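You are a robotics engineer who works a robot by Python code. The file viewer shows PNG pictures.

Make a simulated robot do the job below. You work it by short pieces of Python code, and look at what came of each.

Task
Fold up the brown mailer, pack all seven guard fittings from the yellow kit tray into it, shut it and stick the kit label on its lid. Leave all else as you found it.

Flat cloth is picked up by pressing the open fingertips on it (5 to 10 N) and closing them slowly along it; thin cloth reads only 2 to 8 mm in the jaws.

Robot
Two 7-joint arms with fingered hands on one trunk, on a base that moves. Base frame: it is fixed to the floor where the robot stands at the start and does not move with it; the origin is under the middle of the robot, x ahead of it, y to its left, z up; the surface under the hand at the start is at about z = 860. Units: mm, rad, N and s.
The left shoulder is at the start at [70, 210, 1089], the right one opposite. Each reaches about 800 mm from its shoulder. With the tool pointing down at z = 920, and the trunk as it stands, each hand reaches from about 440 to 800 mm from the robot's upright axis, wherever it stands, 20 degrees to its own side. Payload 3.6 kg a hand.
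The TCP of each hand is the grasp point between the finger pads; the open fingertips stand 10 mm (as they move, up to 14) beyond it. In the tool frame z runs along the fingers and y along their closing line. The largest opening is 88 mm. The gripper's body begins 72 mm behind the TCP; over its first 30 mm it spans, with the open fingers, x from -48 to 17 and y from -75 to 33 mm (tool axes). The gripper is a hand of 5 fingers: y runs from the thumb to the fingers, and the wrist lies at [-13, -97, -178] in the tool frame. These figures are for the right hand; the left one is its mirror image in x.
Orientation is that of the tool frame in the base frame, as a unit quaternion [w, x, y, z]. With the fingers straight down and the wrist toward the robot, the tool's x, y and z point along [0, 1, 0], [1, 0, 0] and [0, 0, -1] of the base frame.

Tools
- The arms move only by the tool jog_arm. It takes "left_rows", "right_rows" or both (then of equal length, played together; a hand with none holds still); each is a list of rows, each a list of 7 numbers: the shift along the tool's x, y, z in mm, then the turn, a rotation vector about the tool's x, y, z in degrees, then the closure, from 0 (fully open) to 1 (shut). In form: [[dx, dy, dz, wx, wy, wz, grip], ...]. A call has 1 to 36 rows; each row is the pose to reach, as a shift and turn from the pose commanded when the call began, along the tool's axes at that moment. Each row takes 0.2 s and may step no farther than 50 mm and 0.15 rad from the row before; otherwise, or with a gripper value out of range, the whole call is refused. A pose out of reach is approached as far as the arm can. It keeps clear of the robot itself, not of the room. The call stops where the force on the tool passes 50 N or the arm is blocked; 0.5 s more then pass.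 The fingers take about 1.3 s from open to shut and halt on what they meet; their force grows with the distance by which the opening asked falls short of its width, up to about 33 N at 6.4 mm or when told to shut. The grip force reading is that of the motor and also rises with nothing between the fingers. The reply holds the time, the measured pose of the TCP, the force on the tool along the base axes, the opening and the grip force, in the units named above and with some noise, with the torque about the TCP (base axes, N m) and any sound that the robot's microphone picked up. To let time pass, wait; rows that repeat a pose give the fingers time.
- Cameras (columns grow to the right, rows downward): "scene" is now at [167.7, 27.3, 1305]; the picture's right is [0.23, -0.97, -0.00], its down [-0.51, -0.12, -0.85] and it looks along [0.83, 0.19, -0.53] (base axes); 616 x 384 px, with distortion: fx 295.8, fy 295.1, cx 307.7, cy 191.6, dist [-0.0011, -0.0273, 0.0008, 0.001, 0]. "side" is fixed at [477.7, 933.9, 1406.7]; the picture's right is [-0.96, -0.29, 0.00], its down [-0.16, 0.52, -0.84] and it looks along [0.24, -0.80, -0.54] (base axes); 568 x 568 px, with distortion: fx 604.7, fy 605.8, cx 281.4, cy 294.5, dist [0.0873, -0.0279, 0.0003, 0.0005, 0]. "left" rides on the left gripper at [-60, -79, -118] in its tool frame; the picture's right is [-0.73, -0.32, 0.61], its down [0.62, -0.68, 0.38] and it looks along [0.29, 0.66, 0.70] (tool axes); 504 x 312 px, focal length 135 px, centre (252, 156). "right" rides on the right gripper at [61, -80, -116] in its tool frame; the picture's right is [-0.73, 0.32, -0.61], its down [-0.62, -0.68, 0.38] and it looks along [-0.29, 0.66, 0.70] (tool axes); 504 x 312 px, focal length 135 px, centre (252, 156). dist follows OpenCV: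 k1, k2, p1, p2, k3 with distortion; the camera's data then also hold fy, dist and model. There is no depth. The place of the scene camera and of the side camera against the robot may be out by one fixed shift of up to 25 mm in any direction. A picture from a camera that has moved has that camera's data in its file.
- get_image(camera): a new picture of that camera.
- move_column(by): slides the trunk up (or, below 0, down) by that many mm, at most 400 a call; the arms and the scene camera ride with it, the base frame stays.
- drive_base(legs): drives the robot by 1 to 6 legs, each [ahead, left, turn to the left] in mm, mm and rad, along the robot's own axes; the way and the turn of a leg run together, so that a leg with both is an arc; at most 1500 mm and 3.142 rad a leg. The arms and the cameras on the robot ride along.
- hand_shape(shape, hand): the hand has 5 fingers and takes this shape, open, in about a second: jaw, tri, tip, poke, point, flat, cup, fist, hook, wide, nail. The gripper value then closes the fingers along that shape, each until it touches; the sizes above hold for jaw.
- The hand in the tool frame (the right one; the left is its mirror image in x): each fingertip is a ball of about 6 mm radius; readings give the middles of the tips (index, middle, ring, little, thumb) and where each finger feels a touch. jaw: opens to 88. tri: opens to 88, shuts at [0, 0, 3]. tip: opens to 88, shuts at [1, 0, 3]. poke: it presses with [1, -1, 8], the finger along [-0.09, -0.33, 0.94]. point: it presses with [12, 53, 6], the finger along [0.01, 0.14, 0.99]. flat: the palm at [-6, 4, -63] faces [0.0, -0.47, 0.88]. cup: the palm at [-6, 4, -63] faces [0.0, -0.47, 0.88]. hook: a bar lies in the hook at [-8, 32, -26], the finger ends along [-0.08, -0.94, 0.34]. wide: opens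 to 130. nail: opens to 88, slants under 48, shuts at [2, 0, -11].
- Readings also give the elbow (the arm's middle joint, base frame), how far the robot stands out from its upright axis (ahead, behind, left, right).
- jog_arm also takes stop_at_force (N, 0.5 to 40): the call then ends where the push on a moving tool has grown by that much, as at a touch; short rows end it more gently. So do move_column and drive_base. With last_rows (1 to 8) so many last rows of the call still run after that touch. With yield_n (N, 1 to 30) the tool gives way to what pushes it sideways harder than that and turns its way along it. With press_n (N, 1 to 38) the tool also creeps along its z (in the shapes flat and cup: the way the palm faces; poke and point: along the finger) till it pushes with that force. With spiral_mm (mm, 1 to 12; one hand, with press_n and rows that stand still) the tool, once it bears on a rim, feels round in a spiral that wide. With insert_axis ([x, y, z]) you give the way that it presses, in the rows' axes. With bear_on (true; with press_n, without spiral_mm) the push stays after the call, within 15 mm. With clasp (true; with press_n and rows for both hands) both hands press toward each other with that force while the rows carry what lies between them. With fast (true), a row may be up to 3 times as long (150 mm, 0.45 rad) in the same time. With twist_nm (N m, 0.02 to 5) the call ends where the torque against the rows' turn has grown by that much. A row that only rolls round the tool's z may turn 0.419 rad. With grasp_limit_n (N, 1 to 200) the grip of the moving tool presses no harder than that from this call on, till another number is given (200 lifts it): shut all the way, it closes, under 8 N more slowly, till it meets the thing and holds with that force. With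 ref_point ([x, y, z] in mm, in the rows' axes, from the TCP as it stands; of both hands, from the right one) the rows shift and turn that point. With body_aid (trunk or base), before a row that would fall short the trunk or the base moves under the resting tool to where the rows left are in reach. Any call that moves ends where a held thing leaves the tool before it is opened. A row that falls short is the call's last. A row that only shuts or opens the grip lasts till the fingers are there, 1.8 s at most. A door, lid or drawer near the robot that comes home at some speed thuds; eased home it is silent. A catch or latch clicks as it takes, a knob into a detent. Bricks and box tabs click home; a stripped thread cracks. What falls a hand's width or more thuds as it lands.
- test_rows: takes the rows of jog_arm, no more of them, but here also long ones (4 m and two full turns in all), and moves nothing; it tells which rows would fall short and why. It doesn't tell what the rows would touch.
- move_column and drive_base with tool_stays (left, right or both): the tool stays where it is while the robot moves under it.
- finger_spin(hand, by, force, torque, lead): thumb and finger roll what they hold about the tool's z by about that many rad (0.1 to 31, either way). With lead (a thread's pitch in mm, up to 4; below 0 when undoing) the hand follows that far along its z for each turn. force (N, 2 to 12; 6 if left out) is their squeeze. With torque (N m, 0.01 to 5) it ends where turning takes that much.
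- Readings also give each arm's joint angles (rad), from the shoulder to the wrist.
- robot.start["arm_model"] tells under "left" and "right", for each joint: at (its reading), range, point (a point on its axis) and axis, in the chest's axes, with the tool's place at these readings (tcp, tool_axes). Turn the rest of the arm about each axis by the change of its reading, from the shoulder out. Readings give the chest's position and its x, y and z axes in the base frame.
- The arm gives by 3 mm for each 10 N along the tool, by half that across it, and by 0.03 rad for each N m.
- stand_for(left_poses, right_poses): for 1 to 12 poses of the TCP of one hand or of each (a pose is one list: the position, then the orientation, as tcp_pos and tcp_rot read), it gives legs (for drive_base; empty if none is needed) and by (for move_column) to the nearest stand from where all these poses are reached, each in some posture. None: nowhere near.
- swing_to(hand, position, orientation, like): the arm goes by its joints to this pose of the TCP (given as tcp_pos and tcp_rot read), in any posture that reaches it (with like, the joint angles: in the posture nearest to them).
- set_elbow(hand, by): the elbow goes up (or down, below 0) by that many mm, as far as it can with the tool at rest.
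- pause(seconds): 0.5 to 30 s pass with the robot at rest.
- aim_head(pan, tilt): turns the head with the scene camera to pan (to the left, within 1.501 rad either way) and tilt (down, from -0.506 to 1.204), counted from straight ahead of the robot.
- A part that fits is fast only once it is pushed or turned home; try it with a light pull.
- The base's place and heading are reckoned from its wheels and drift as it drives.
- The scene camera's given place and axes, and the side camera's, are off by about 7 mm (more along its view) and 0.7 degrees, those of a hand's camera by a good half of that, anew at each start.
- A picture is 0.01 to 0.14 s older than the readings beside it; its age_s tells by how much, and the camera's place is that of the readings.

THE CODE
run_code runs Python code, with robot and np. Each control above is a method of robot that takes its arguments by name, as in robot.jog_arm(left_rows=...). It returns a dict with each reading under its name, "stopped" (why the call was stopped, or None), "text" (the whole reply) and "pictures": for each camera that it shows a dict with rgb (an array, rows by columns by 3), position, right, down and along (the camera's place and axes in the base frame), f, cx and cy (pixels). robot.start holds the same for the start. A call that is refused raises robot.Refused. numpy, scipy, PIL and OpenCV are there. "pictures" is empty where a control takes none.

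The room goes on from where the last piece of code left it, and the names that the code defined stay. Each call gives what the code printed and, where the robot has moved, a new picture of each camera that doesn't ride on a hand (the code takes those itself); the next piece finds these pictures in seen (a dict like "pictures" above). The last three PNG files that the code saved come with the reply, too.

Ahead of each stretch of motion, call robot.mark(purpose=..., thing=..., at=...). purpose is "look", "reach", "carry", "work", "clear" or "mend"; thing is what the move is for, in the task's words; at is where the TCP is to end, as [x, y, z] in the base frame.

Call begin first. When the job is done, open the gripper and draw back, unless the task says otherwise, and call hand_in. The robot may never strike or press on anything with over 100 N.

Request:
begin()

```text
The code runs in /workdir/runs/start0.
time_s: 0.0
left_tcp_pos: [456.3, 319.3, 1095.5]
left_tcp_rot: [0.001, 0.707, 0.707, 0.0]
left_contact_force: [-0.2, 0.2, -0.3]
left_torque: [-0.02, -0.05, 0.01]
left_width: 87.8
left_grasp_force: 0.0
left_shape: jaw
left_fingertips: [[-4.5, 49.0, 3.0], [9.2, 50.1, 3.5], [23.4, 50.4, -0.1], [35.5, 47.6, -16.0], [0.8, -49.8, 0.7]]
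left_joint angles: [-0.049, 2.054, 0.41, 2.044, 1.765, -1.11, 0.688]
left_elbow: [103.1, 474.9, 1241.2]
right_tcp_pos: [529.3, -205.0, 1153.5]
right_tcp_rot: [-0.002, 0.707, 0.707, 0.0]
right_contact_force: [0.4, -0.1, 0.6]
right_torque: [-0.01, -0.01, 0.01]
right_width: 87.6
right_grasp_force: 0.1
right_shape: jaw
right_fingertips: [[5.1, 48.9, 2.3], [-9.3, 50.0, 2.6], [-23.7, 50.4, 0.4], [-35.7, 48.5, -16.5], [0.0, -49.6, 0.9]]
right_joint angles: [2.344, 0.838, -1.813, 1.719, -1.508, 1.412, -2.274]
right_elbow: [234.3, -418.9, 1238.5]
trunk travel left (down, up): [-625.0, 315.0]
robot x, y, heading: [0.6, 0.3, -0.001]
stands out: [594.0, 267.0, 555.0, 491.0]
chest position: [3.2, -0.1, 1089.3]
chest axes: [[1.0, 0.0, -0.0022], [0.0, 1.0, -0.0004], [0.0022, 0.0004, 1.0]]
head pan, tilt: [0.229, 0.553]
at 0 s; pictures: scene, side
```

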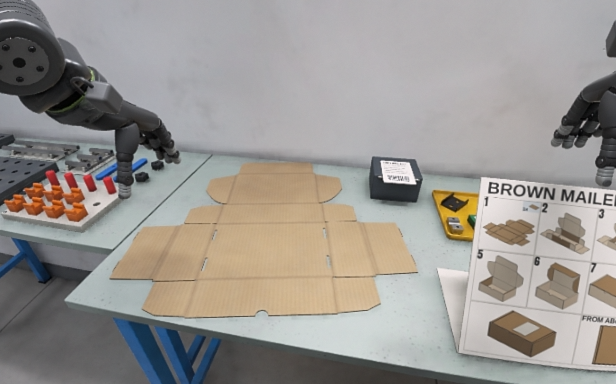

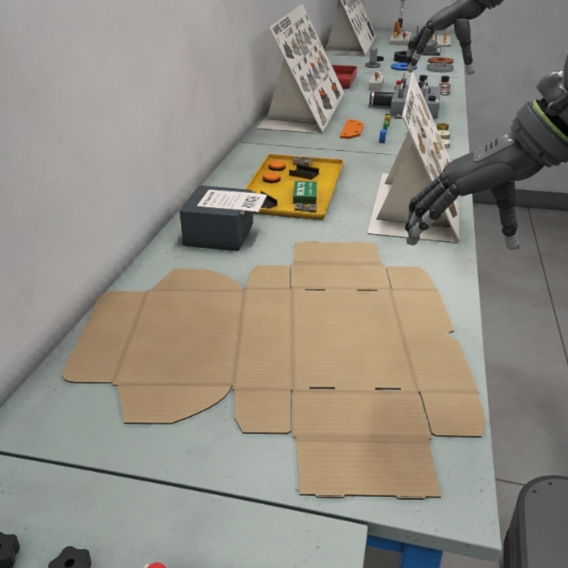

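```python
import numpy as np, cv2, json
from PIL import Image
print(robot.start.keys())
print(robot.start['arm_model'])
P={}
for c in ['scene','side','left','right']:
    r=robot.get_image(camera=c)
    if c=='scene': print(r.keys(), r['text'])
    P[c]=r['pictures'][c]
    print(c,{k:v for k,v in P[c].items() if k!='rgb'})
def save(p,name,s=2,crop=None):
    im=p['rgb'] if isinstance(p,dict) else p
    if crop: im=im[crop[1]:crop[3],crop[0]:crop[2]]
    im=cv2.resize(np.ascontiguousarray(im),None,fx=s,fy=s,interpolation=cv2.INTER_CUBIC)
    Image.fromarray(im).save(name)
save(P['scene'],'a.png',3)
save(P['left'],'b.png',3)
save(P['right'],'c.png',3)
```

```text
dict_keys(['stopped', 'text', 'time_s', 'left_tcp_pos', 'left_tcp_rot', 'left_contact_force', 'left_torque', 'left_width', 'left_grasp_force', 'left_shape', 'left_fingertips', 'left_joint angles', 'left_elbow', 'right_tcp_pos', 'right_tcp_rot', 'right_contact_force', 'right_torque', 'right_width', 'right_grasp_force', 'right_shape', 'right_fingertips', 'right_joint angles', 'right_elbow', 'trunk travel left (down, up)', 'robot x, y, heading', 'stands out', 'chest position', 'chest axes', 'head pan, tilt', 'pictures', 'arm_model'])
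{'left': {'at': [-0.04887, 2.05373, 0.40945, 2.04308, 1.7647, -1.11003, 0.68679], 'range': [[-1.15192, 2.96706], [-0.40143, 2.56563], [-2.56563, 2.56563], [0.03491, 2.51327], [-2.86234, 2.86234], [-1.41372, 1.41372], [-3.00197, 3.00197]], 'point': [[67.6, 141.9, 0.3], [67.6, 209.9, 0.4], [69.6, 291.4, 43.1], [101.4, 476.1, 151.8], [190.9, 443.7, 173.9], [353.4, 331.4, 186.6], [386.7, 331.4, 142.8]], 'axis': [[0.0, -1.0, -0.0004], [0.9989, 0.0, -0.0467], [-0.0217, -0.8855, -0.4641], [0.3597, 0.4263, -0.83], [-0.8208, 0.5675, -0.0643], [-0.5047, -0.7733, -0.3838], [-0.6046, -0.0007, 0.7965]], 'slides': [False, False, False, False, False, False, False], 'tcp': [450.9, 318.9, 9.1], 'tool_axes': [[-0.0005, 1.0, 0.0005], [1.0, 0.0005, 0.0035], [0.0035, 0.0005, -1.0]]}, 'right': {'at': [2.3431, 0.83723, -1.81322, 1.71828, -1.50744, 1.41162, -2.27469], 'range': [[-1.15192, 2.96706], [-0.40143, 2.56563], [-2.56563, 2.56563], [0.03491, 2.51327], [-2.86234, 2.86234], [-1.41372, 1.41372], [-3.00197, 3.00197]], 'point': [[67.6, -142.8, 0.2], [67.6, -210.7, 0.2], [111.7, -279.1, 43.3], [234.3, -419.7, 153.5], [307.5, -368.2, 192.7], [427.4, -219.3, 244.3], [460.6, -219.3, 200.4]], 'axis': [[0.0, -1.0, -0.0004], [0.6994, 0.0003, -0.7147], [0.4786, -0.7429, 0.468], [-0.5515, 0.1604, 0.8186], [0.6055, 0.752, 0.2606], [-0.6075, 0.6482, -0.4591], [0.6036, 0.0011, -0.7973]], 'slides': [False, False, False, False, False, False, False], 'tcp': [524.7, -206.5, 66.7], 'tool_axes': [[0.0004, 1.0, 0.0017], [1.0, -0.0004, 0.0022], [0.0022, 0.0017, -1.0]]}}
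dict_keys(['stopped', 'text', 'taken', 'pictures']) taken
scene {'position': array([ 167.7,   27.3, 1305. ]), 'right': array([ 2.274e-01, -9.738e-01, -1.000e-04]), 'down': array([-0.5141, -0.12  , -0.8493]), 'along': array([ 0.827 ,  0.1932, -0.5279]), 'f': 295.8, 'cx': 307.7, 'cy': 191.6, 'fy': 295.1, 'dist': array([-0.0011, -0.0273,  0.0008,  0.001 ,  0.    ]), 'model': 'radial', 'age_s': 0.031}
side {'position': array([ 477.7,  933.9, 1406.7]), 'right': array([-0.9583, -0.2857,  0.    ]), 'down': array([-0.1551,  0.5201, -0.8399]), 'along': array([ 0.24  , -0.8049, -0.5427]), 'f': 604.7, 'cx': 281.4, 'cy': 294.5, 'fy': 605.8, 'dist': array([ 0.0873, -0.0279,  0.0003,  0.0005,  0.    ]), 'model': 'radial', 'age_s': 0.095}
left {'position': array([ 377.2,  259.8, 1213.4]), 'right': array([-0.3239, -0.7261, -0.6066]), 'down': array([-0.6816,  0.6237, -0.3826]), 'along': array([ 0.6561,  0.2895, -0.697 ]), 'f': 134.8, 'cx': 252.0, 'cy': 156.0, 'age_s': 0.031}
right {'position': array([ 448.7, -145.2, 1270.7]), 'right': array([ 0.3239, -0.7279,  0.6045]), 'down': array([-0.6829, -0.622 , -0.383 ]), 'along': array([ 0.6547, -0.2888, -0.6986]), 'f': 134.8, 'cx': 252.0, 'cy': 156.0, 'age_s': 0.032}
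at 0 s; pictures: a.png, b.png, c.png
```

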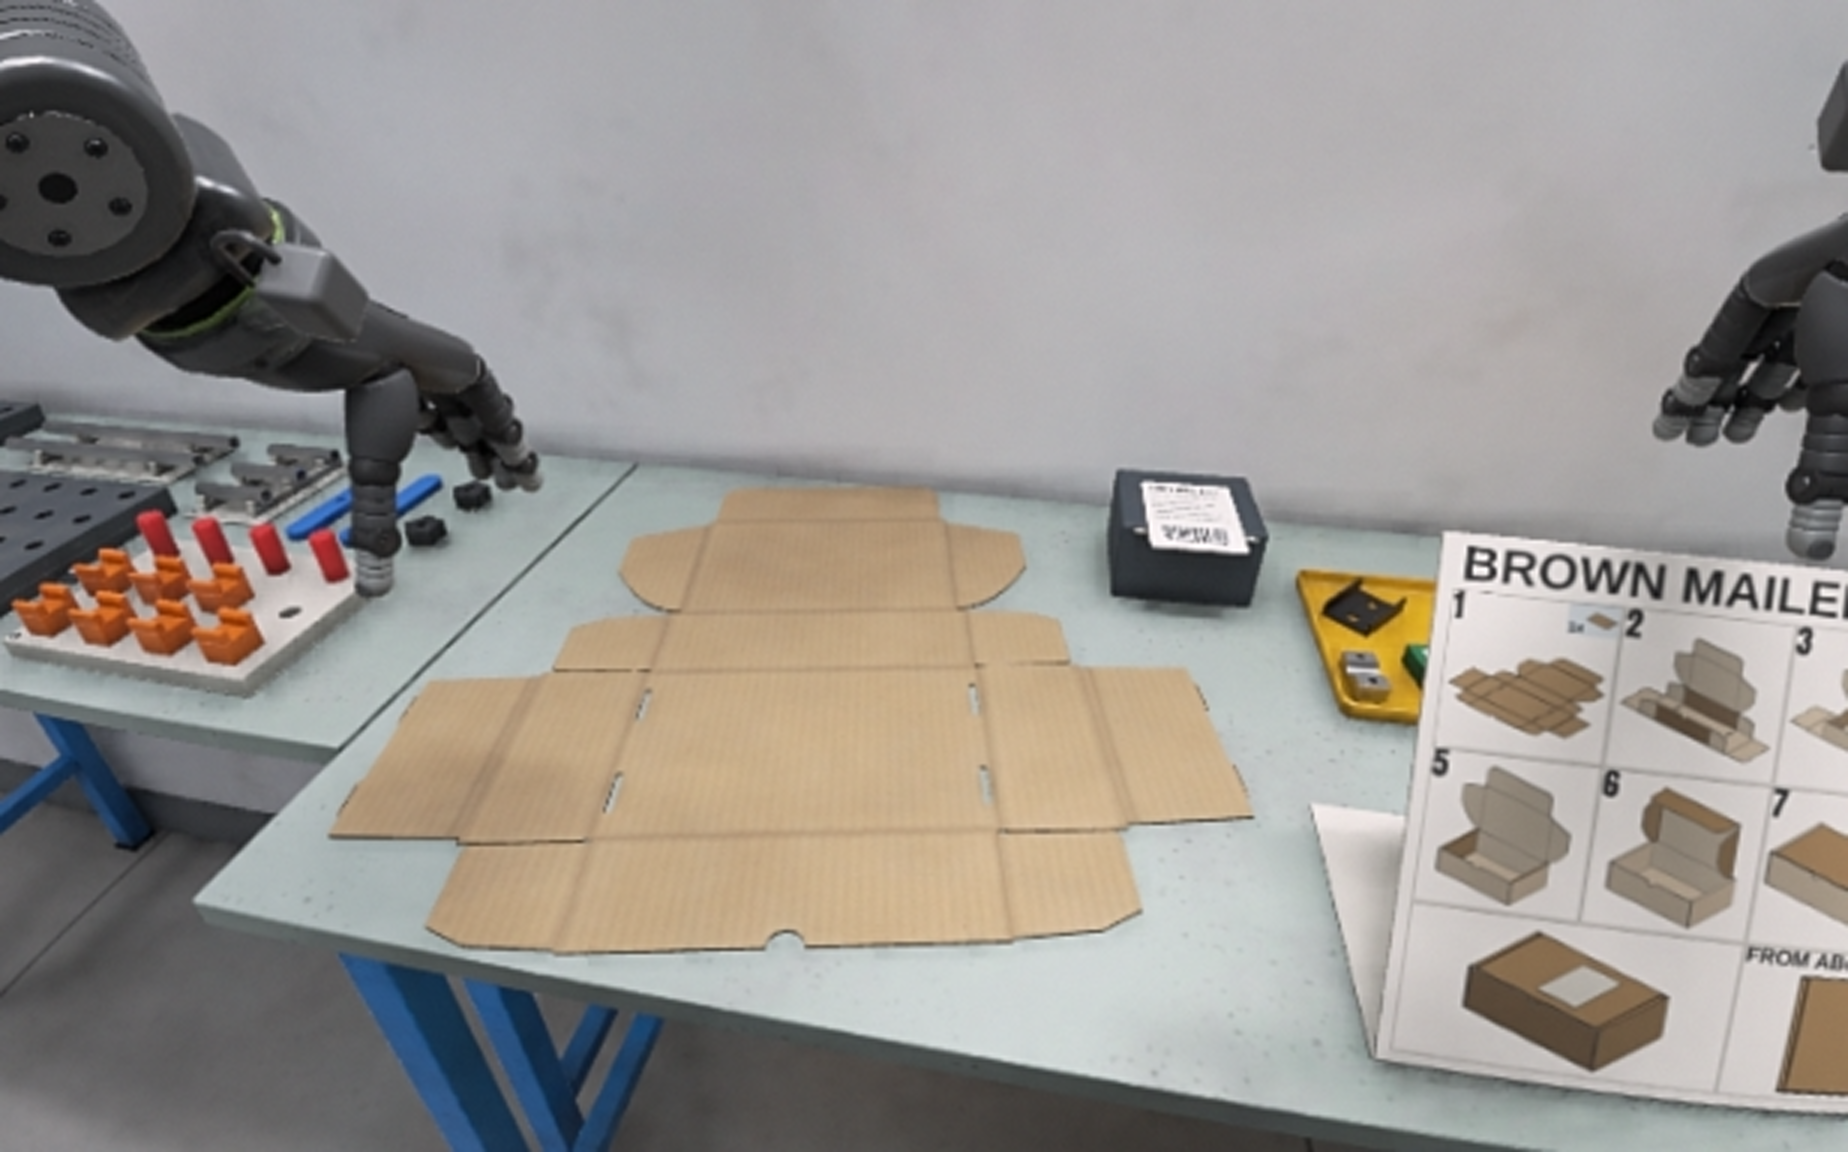

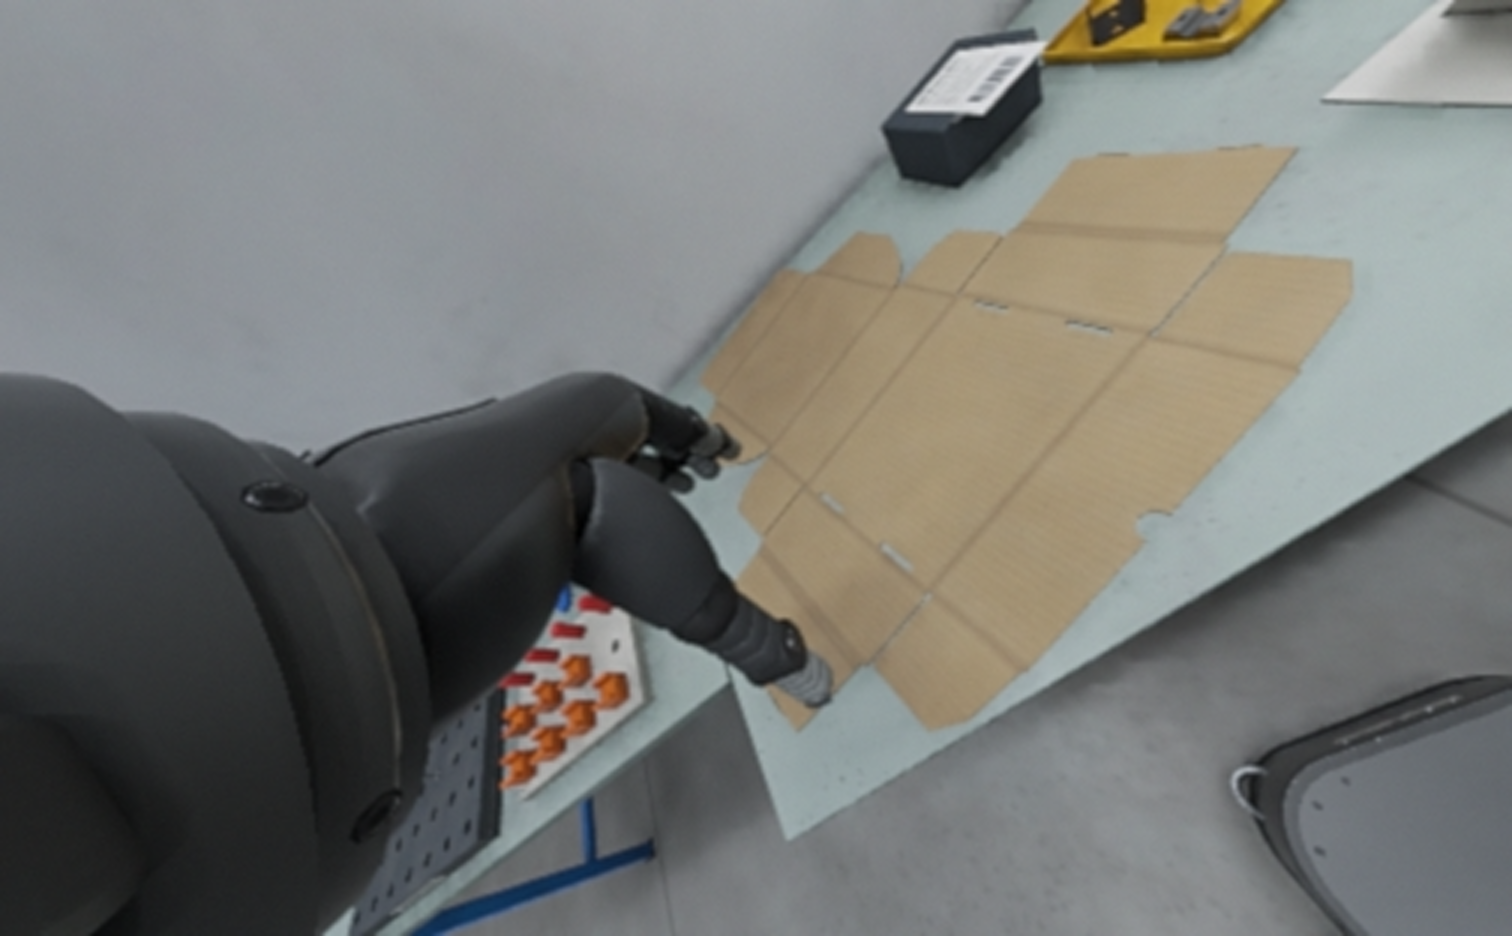

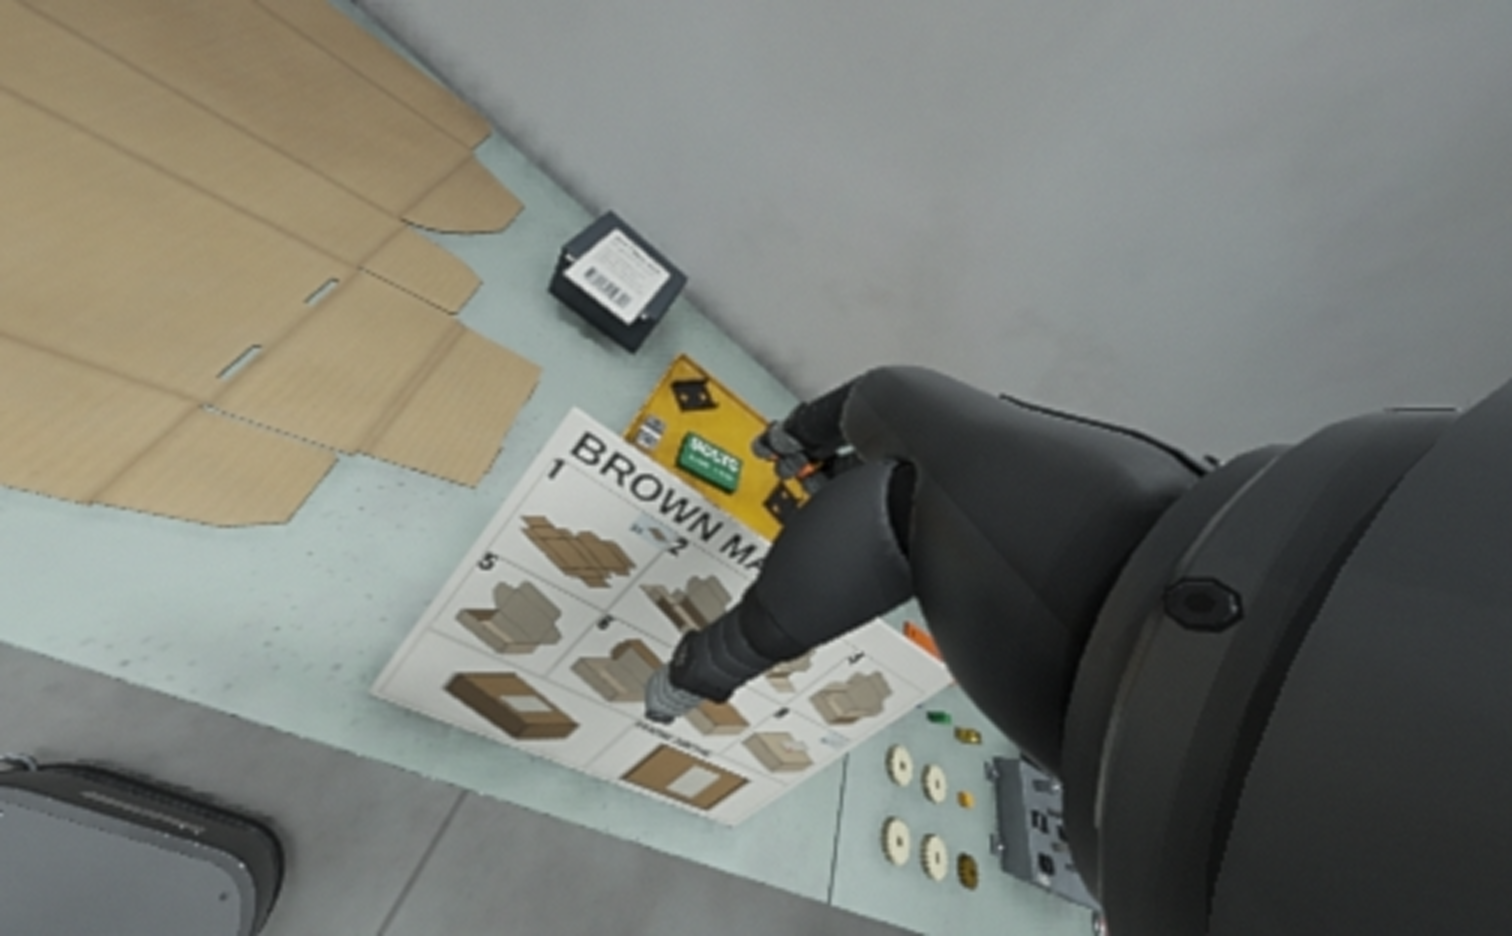

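```python
P0=P
robot.mark(purpose="look",thing="instruction card and yellow kit tray",at=[529,-205,1153])
r=robot.aim_head(pan=-0.55,tilt=0.65)
print(r['text'])
p=robot.get_image(camera='scene')['pictures']['scene']
Pcard=p
save(p,'a.png',3)
save(P0['side'],'b.png',3)
```

```text
time_s: 1.5
left_tcp_pos: [456.5, 319.5, 1095.8]
left_tcp_rot: [0.0, 0.707, 0.707, 0.0]
left_contact_force: [0.0, -1.4, 0.7]
left_torque: [0.0, -0.01, -0.01]
left_width: 87.8
left_grasp_force: 0.0
left_shape: jaw
left_fingertips: [[-4.5, 49.0, 3.0], [9.2, 50.1, 3.5], [23.4, 50.4, -0.1], [35.5, 47.6, -16.0], [0.8, -49.8, 0.7]]
left_joint angles: [-0.051, 2.054, 0.41, 2.04, 1.766, -1.11, 0.684]
left_elbow: [104.1, 479.5, 1240.1]
right_tcp_pos: [529.5, -204.9, 1153.3]
right_tcp_rot: [-0.002, 0.707, 0.707, -0.001]
right_contact_force: [-0.5, -0.2, 1.3]
right_torque: [-0.01, 0.0, 0.0]
right_width: 87.6
right_grasp_force: 0.2
right_shape: jaw
right_fingertips: [[5.1, 48.9, 2.3], [-9.3, 50.0, 2.6], [-23.7, 50.4, 0.4], [-35.7, 48.5, -16.5], [0.0, -49.6, 0.9]]
right_joint angles: [2.342, 0.836, -1.813, 1.717, -1.508, 1.412, -2.276]
right_elbow: [234.3, -418.9, 1238.5]
trunk travel left (down, up): [-625.0, 315.0]
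robot x, y, heading: [0.6, 0.3, -0.001]
stands out: [594.0, 267.0, 555.0, 490.0]
chest position: [3.2, -0.1, 1089.3]
chest axes: [[1.0, 0.0, -0.0022], [0.0, 1.0, -0.0003], [0.0022, 0.0003, 1.0]]
head pan, tilt: [-0.548, 0.648]
at 2 s; pictures: scene, side, a.png, b.png
```

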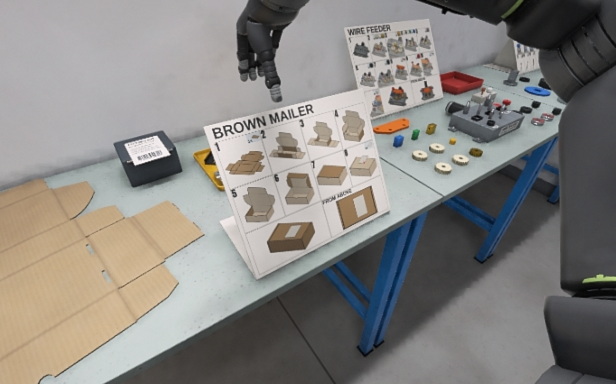

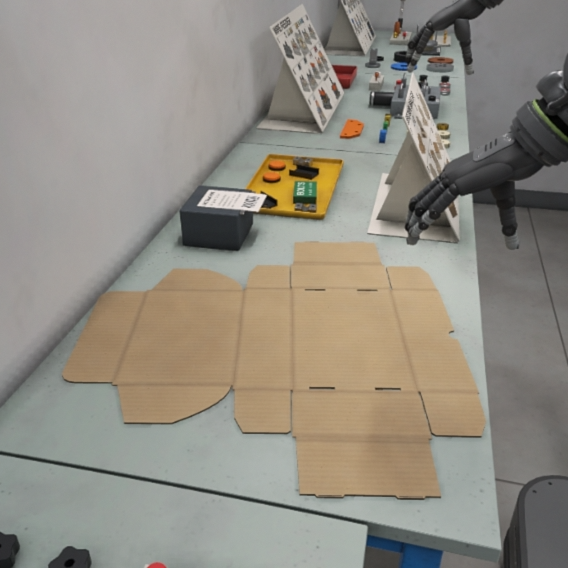

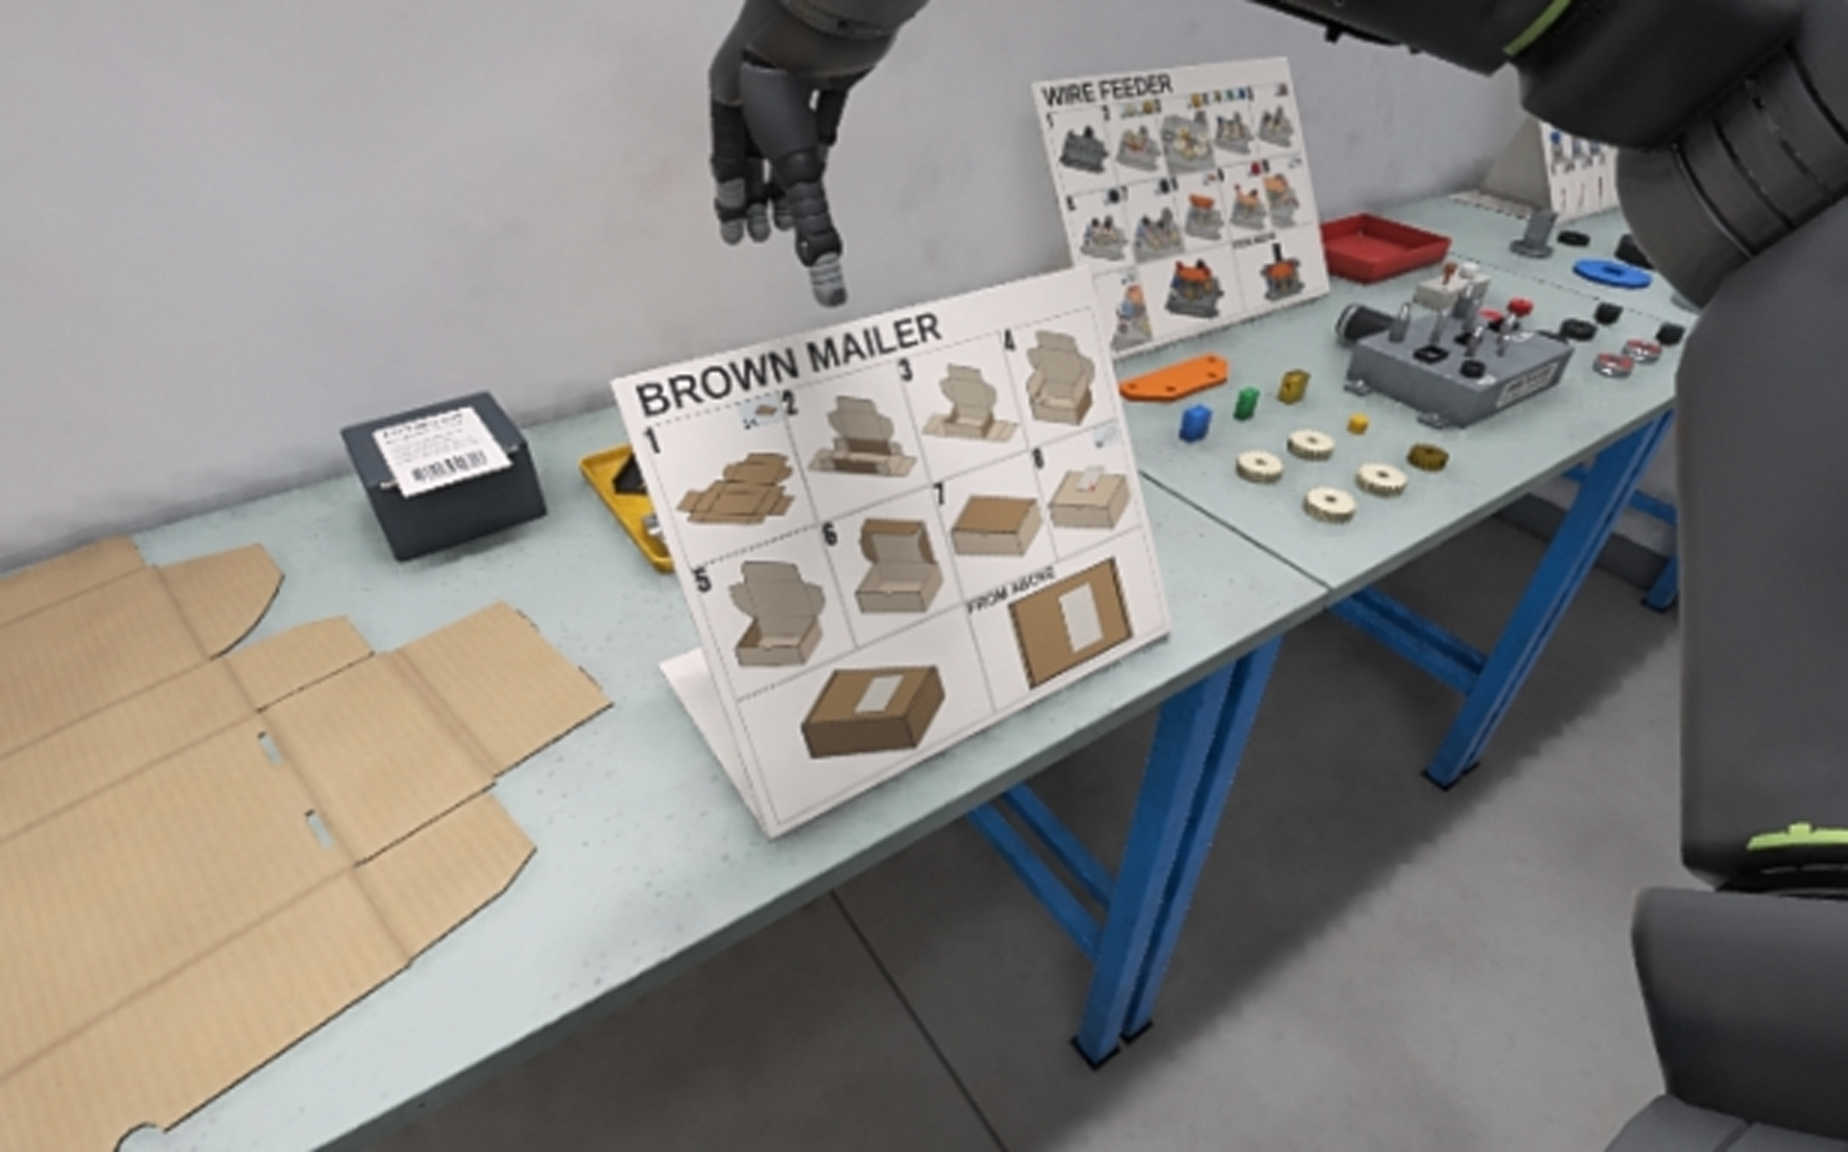

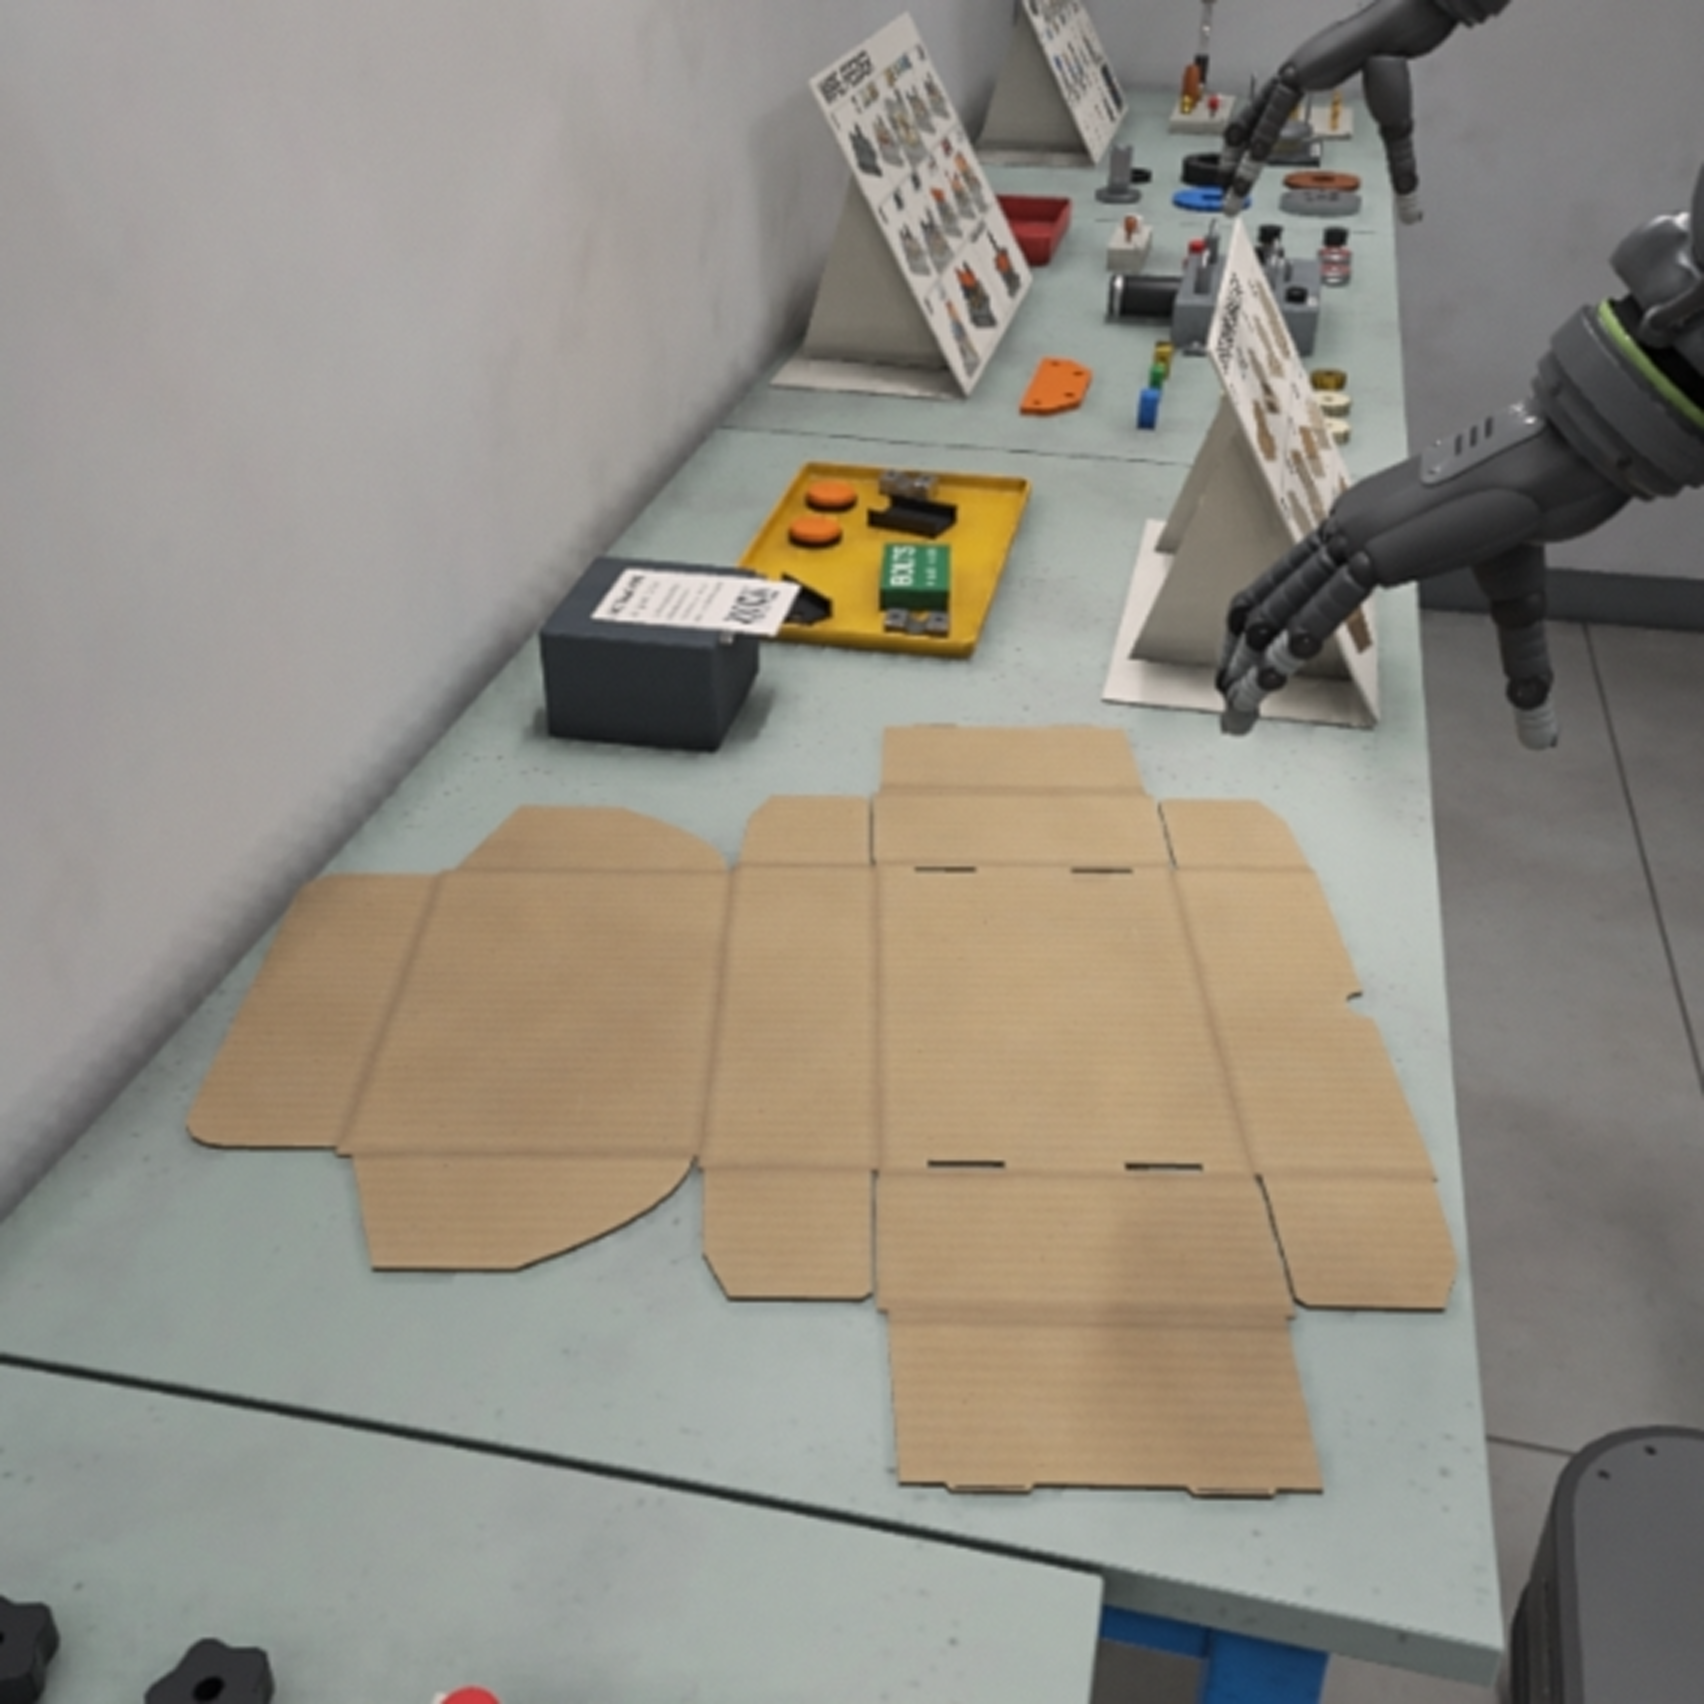

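```python
def grab(c,n=1):
    ps=[robot.get_image(camera=c)['pictures'][c] for i in range(n)]
    p=dict(ps[-1]); p['rgb']=np.mean([q['rgb'].astype(float) for q in ps],0).round().astype(np.uint8)
    return p
Pcard=grab('scene',6)
src=np.float32([[612,380],[1088,264],[1168,636],[772,838]])/3
dst=np.float32([[0,0],[1600,0],[1600,1300],[0,1300]])
H=cv2.getPerspectiveTransform(src,dst)
im=cv2.warpPerspective(Pcard['rgb'],H,(1600,1300),flags=cv2.INTER_LANCZOS4)
Image.fromarray(im).save('a.png')
Pside=grab('side',6)
save(Pside,'b.png',8,(170,140,360,260))
Pr=grab('right',6); save(Pr,'c.png',8,(170,60,300,190))
```

```text
at 2 s; pictures: a.png, b.png, c.png
```

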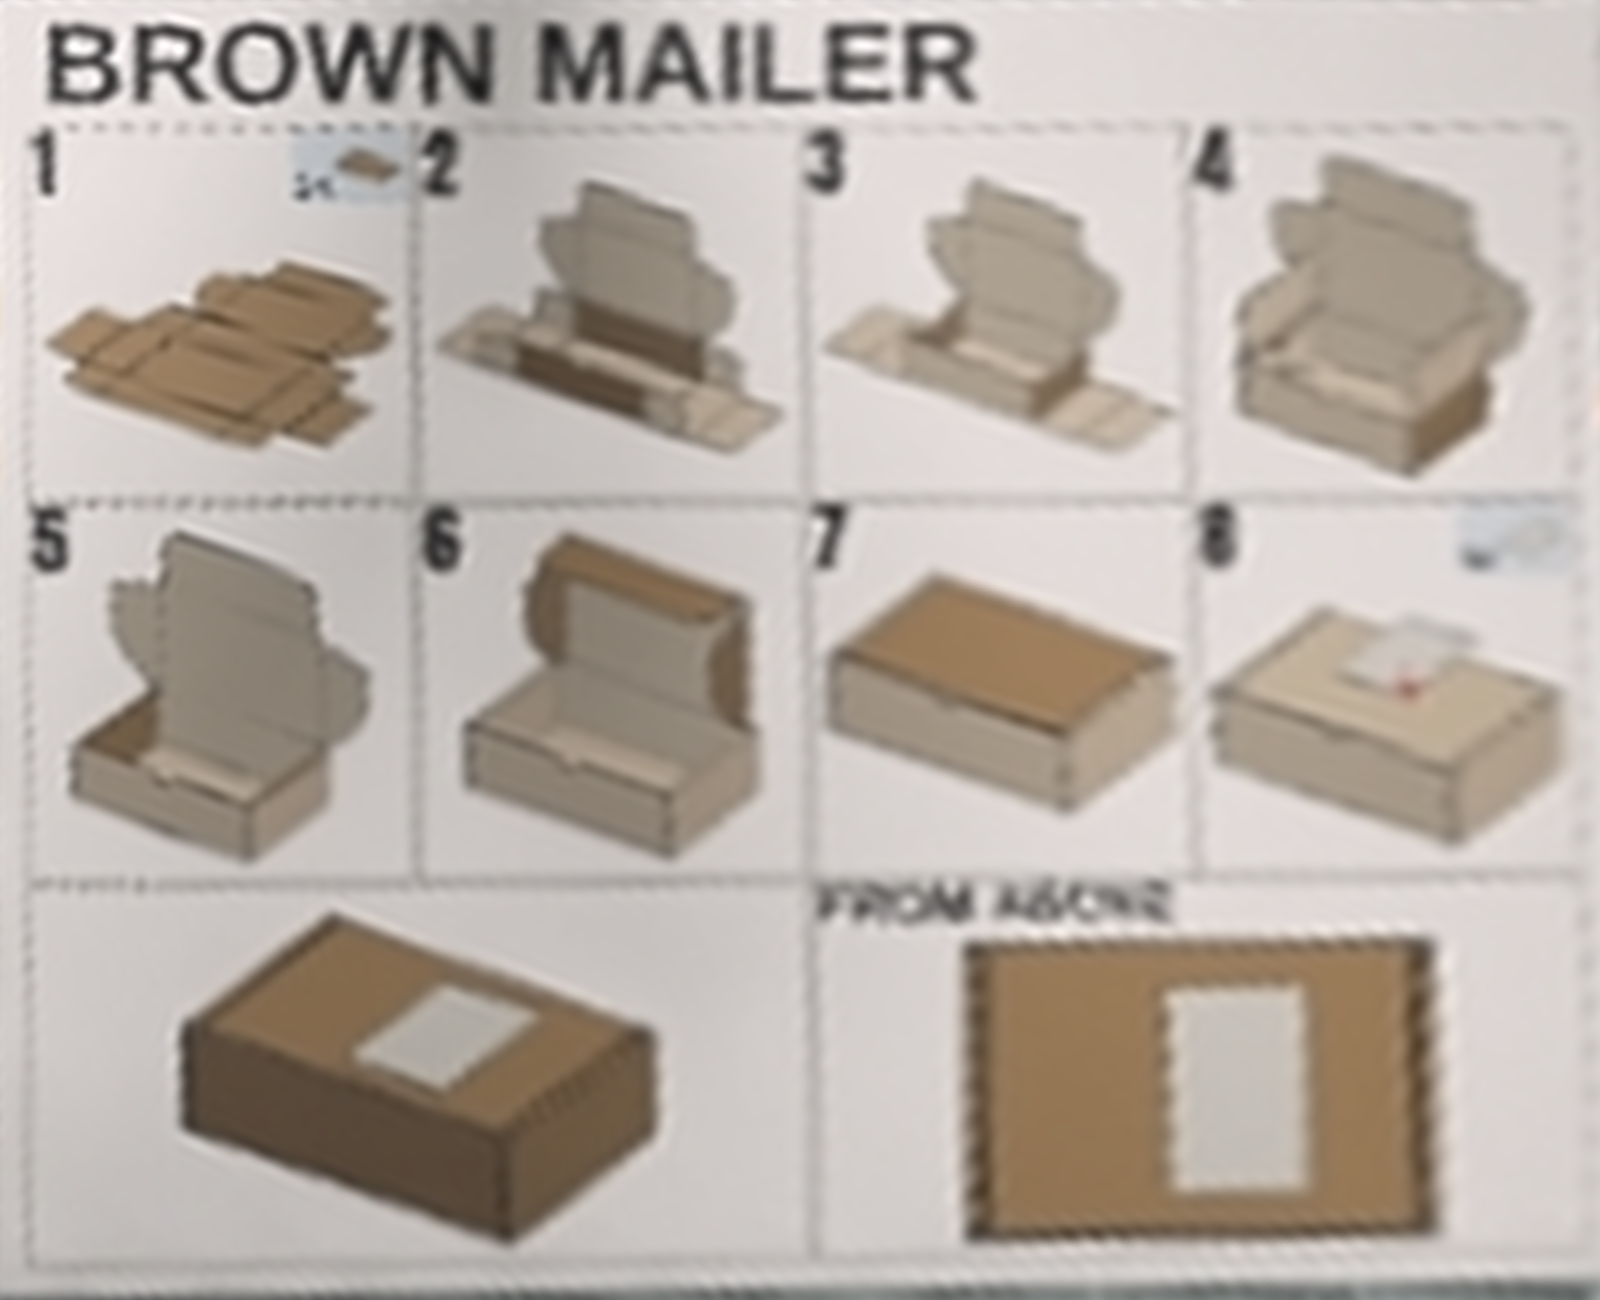

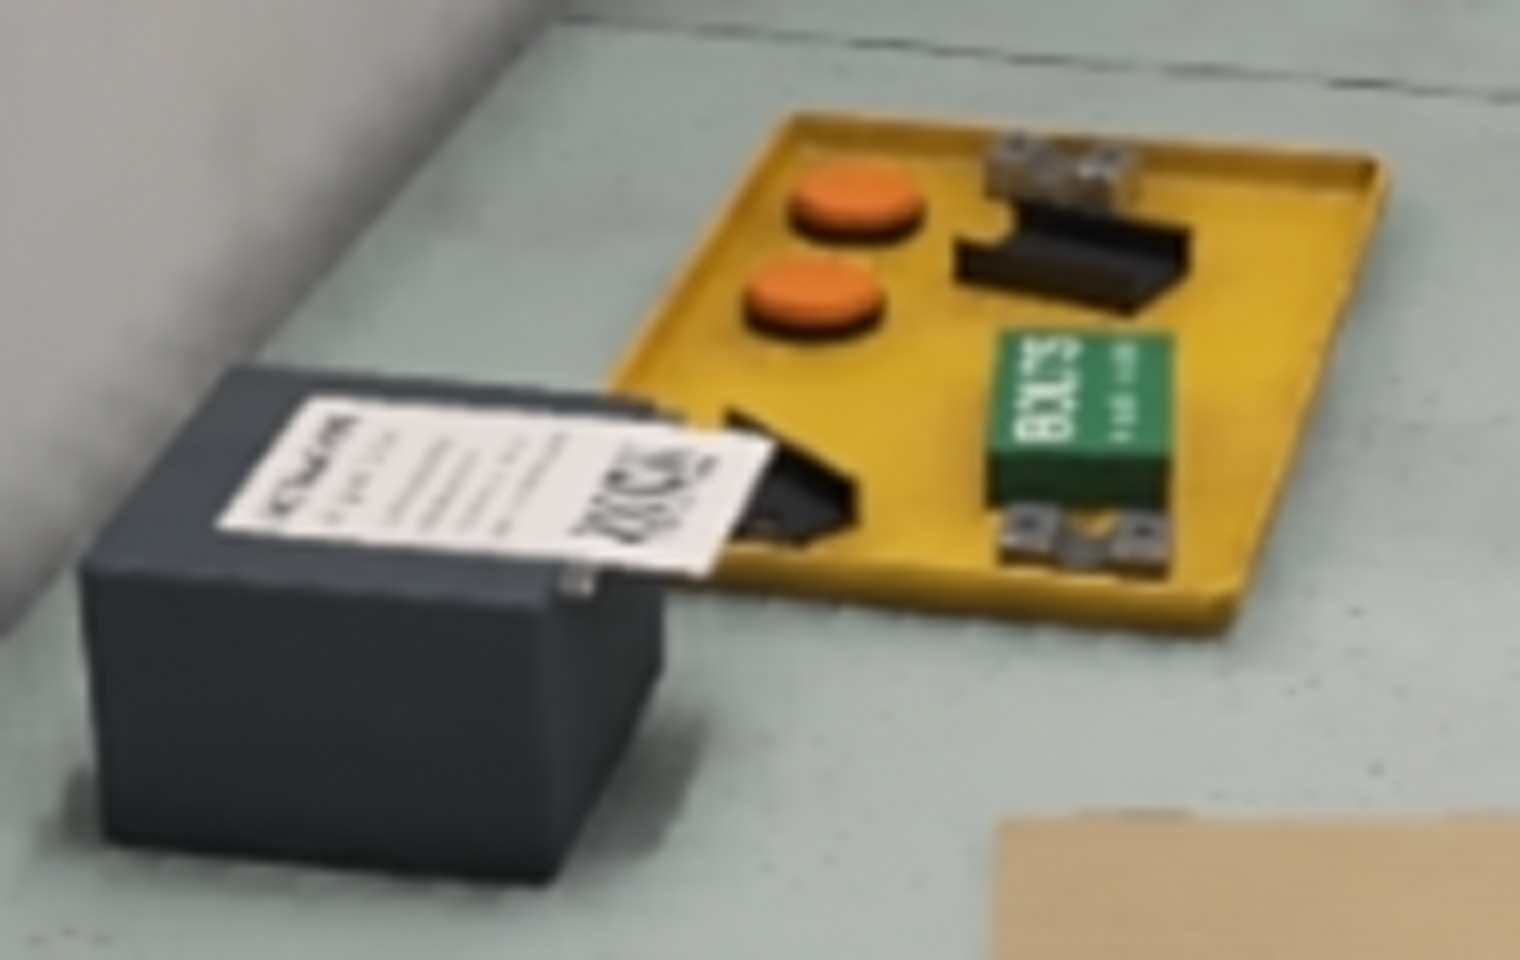

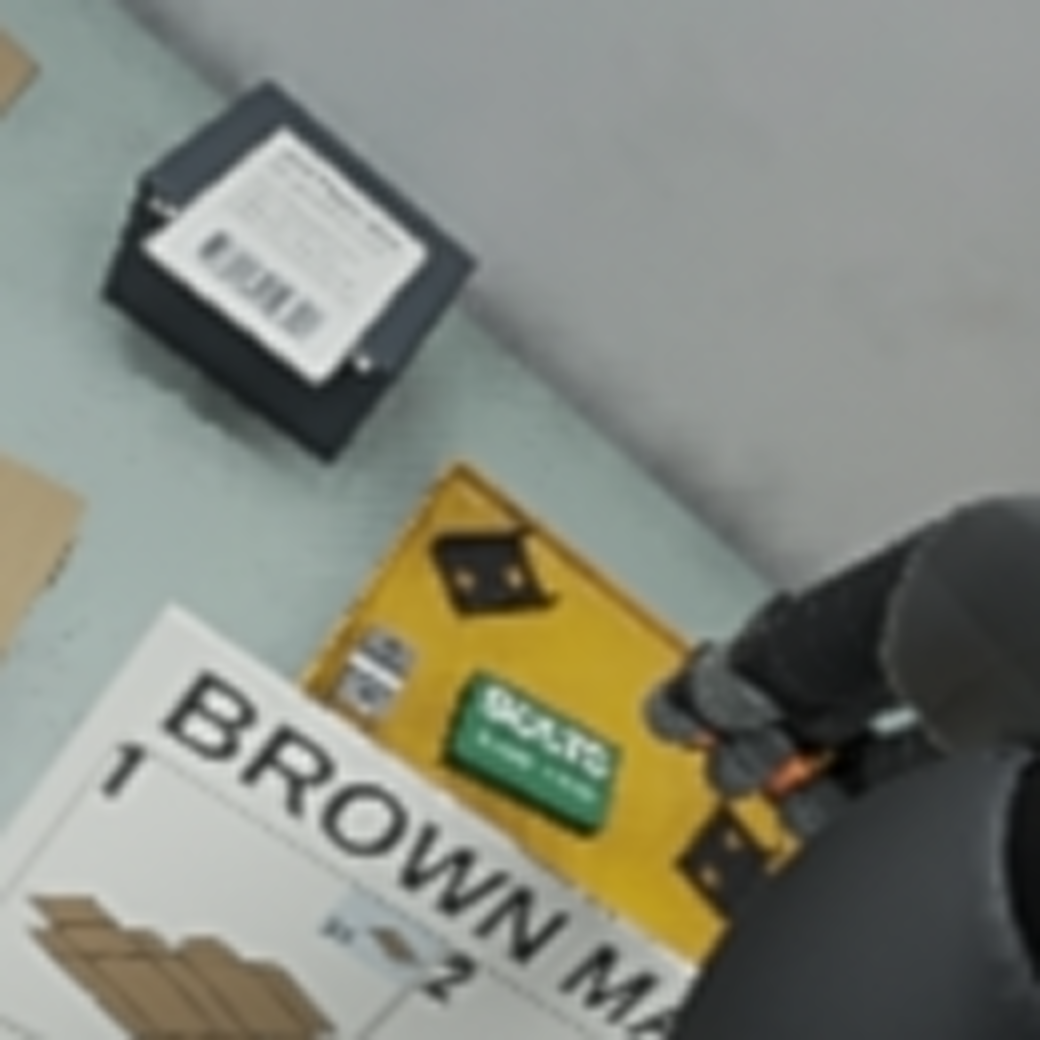

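```python
def camR(p): 
    R=np.array([p['right'],p['down'],p['along']],float)
    u,s,vt=np.linalg.svd(R); return u@vt
def Kd(p):
    K=np.array([[p['f'],0,p['cx']],[0,p.get('fy',p['f']),p['cy']],[0,0,1.]])
    return K,np.array(p.get('dist',np.zeros(5)),float)
def proj(p,X):
    X=np.asarray(X,float); sh=X.shape[:-1]
    c=(X.reshape(-1,3)-p['position'])@camR(p).T
    K,d=Kd(p)
    z=np.where(c[:,2]>1,c[:,2],np.nan)
    x=c[:,0]/z;y=c[:,1]/z;r2=x*x+y*y
    rad=1+d[0]*r2+d[1]*r2**2+d[4]*r2**3
    if d.any(): rad=np.where(r2<2.2,rad,np.nan)
    xd=x*rad+2*d[2]*x*y+d[3]*(r2+2*x*x); yd=y*rad+d[2]*(r2+2*y*y)+2*d[3]*x*y
    return np.stack([K[0,0]*xd+K[0,2],K[1,1]*yd+K[1,2]],-1).reshape(sh+(2,))
def ray(p,uv):
    K,d=Kd(p)
    n=cv2.undistortPoints(np.array(uv,float).reshape(-1,1,2),K,d).reshape(-1,2)
    v=np.c_[n,np.ones(len(n))]@camR(p)
    return v/np.linalg.norm(v,axis=1,keepdims=True)
def onz(p,uv,z):
    v=ray(p,uv); t=(z-p['position'][2])/v[:,2]
    return p['position']+v*t[:,None]
def ortho(p,z,xr=(300,1000),yr=(-450,500),s=1.6,grid=50):
    xs=np.arange(xr[1],xr[0],-1/s); ys=np.arange(yr[1],yr[0],-1/s)
    X,Y=np.meshgrid(xs,ys,indexing='ij')
    uv=np.nan_to_num(proj(p,np.stack([X,Y,np.full_like(X,z)],-1)),nan=-10).astype(np.float32)
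    im=cv2.remap(p['rgb'],uv[...,0],uv[...,1],cv2.INTER_CUBIC)
    if grid:
        for x in range(int(np.ceil(xr[0]/grid)*grid),int(xr[1]),grid):
            r=int(round((xr[1]-x)*s)); im[r:r+1,::4]=(0,0,255); cv2.putText(im,str(x),(2,r-2),0,0.45,(255,0,0),1)
        for y in range(int(np.ceil(yr[0]/grid)*grid),int(yr[1]),grid):
            c=int(round((yr[1]-y)*s)); im[::4,c:c+1]=(0,0,255); cv2.putText(im,str(y),(c+2,12),0,0.45,(255,0,0),1)
    return im
Pl=grab('left',6)
Image.fromarray(ortho(P0['scene'],863)).save('a.png')
Image.fromarray(ortho(Pside,863)).save('b.png')
Image.fromarray(ortho(Pl,863)).save('c.png')
```

```text
at 2 s; pictures: a.png, b.png, c.png
```

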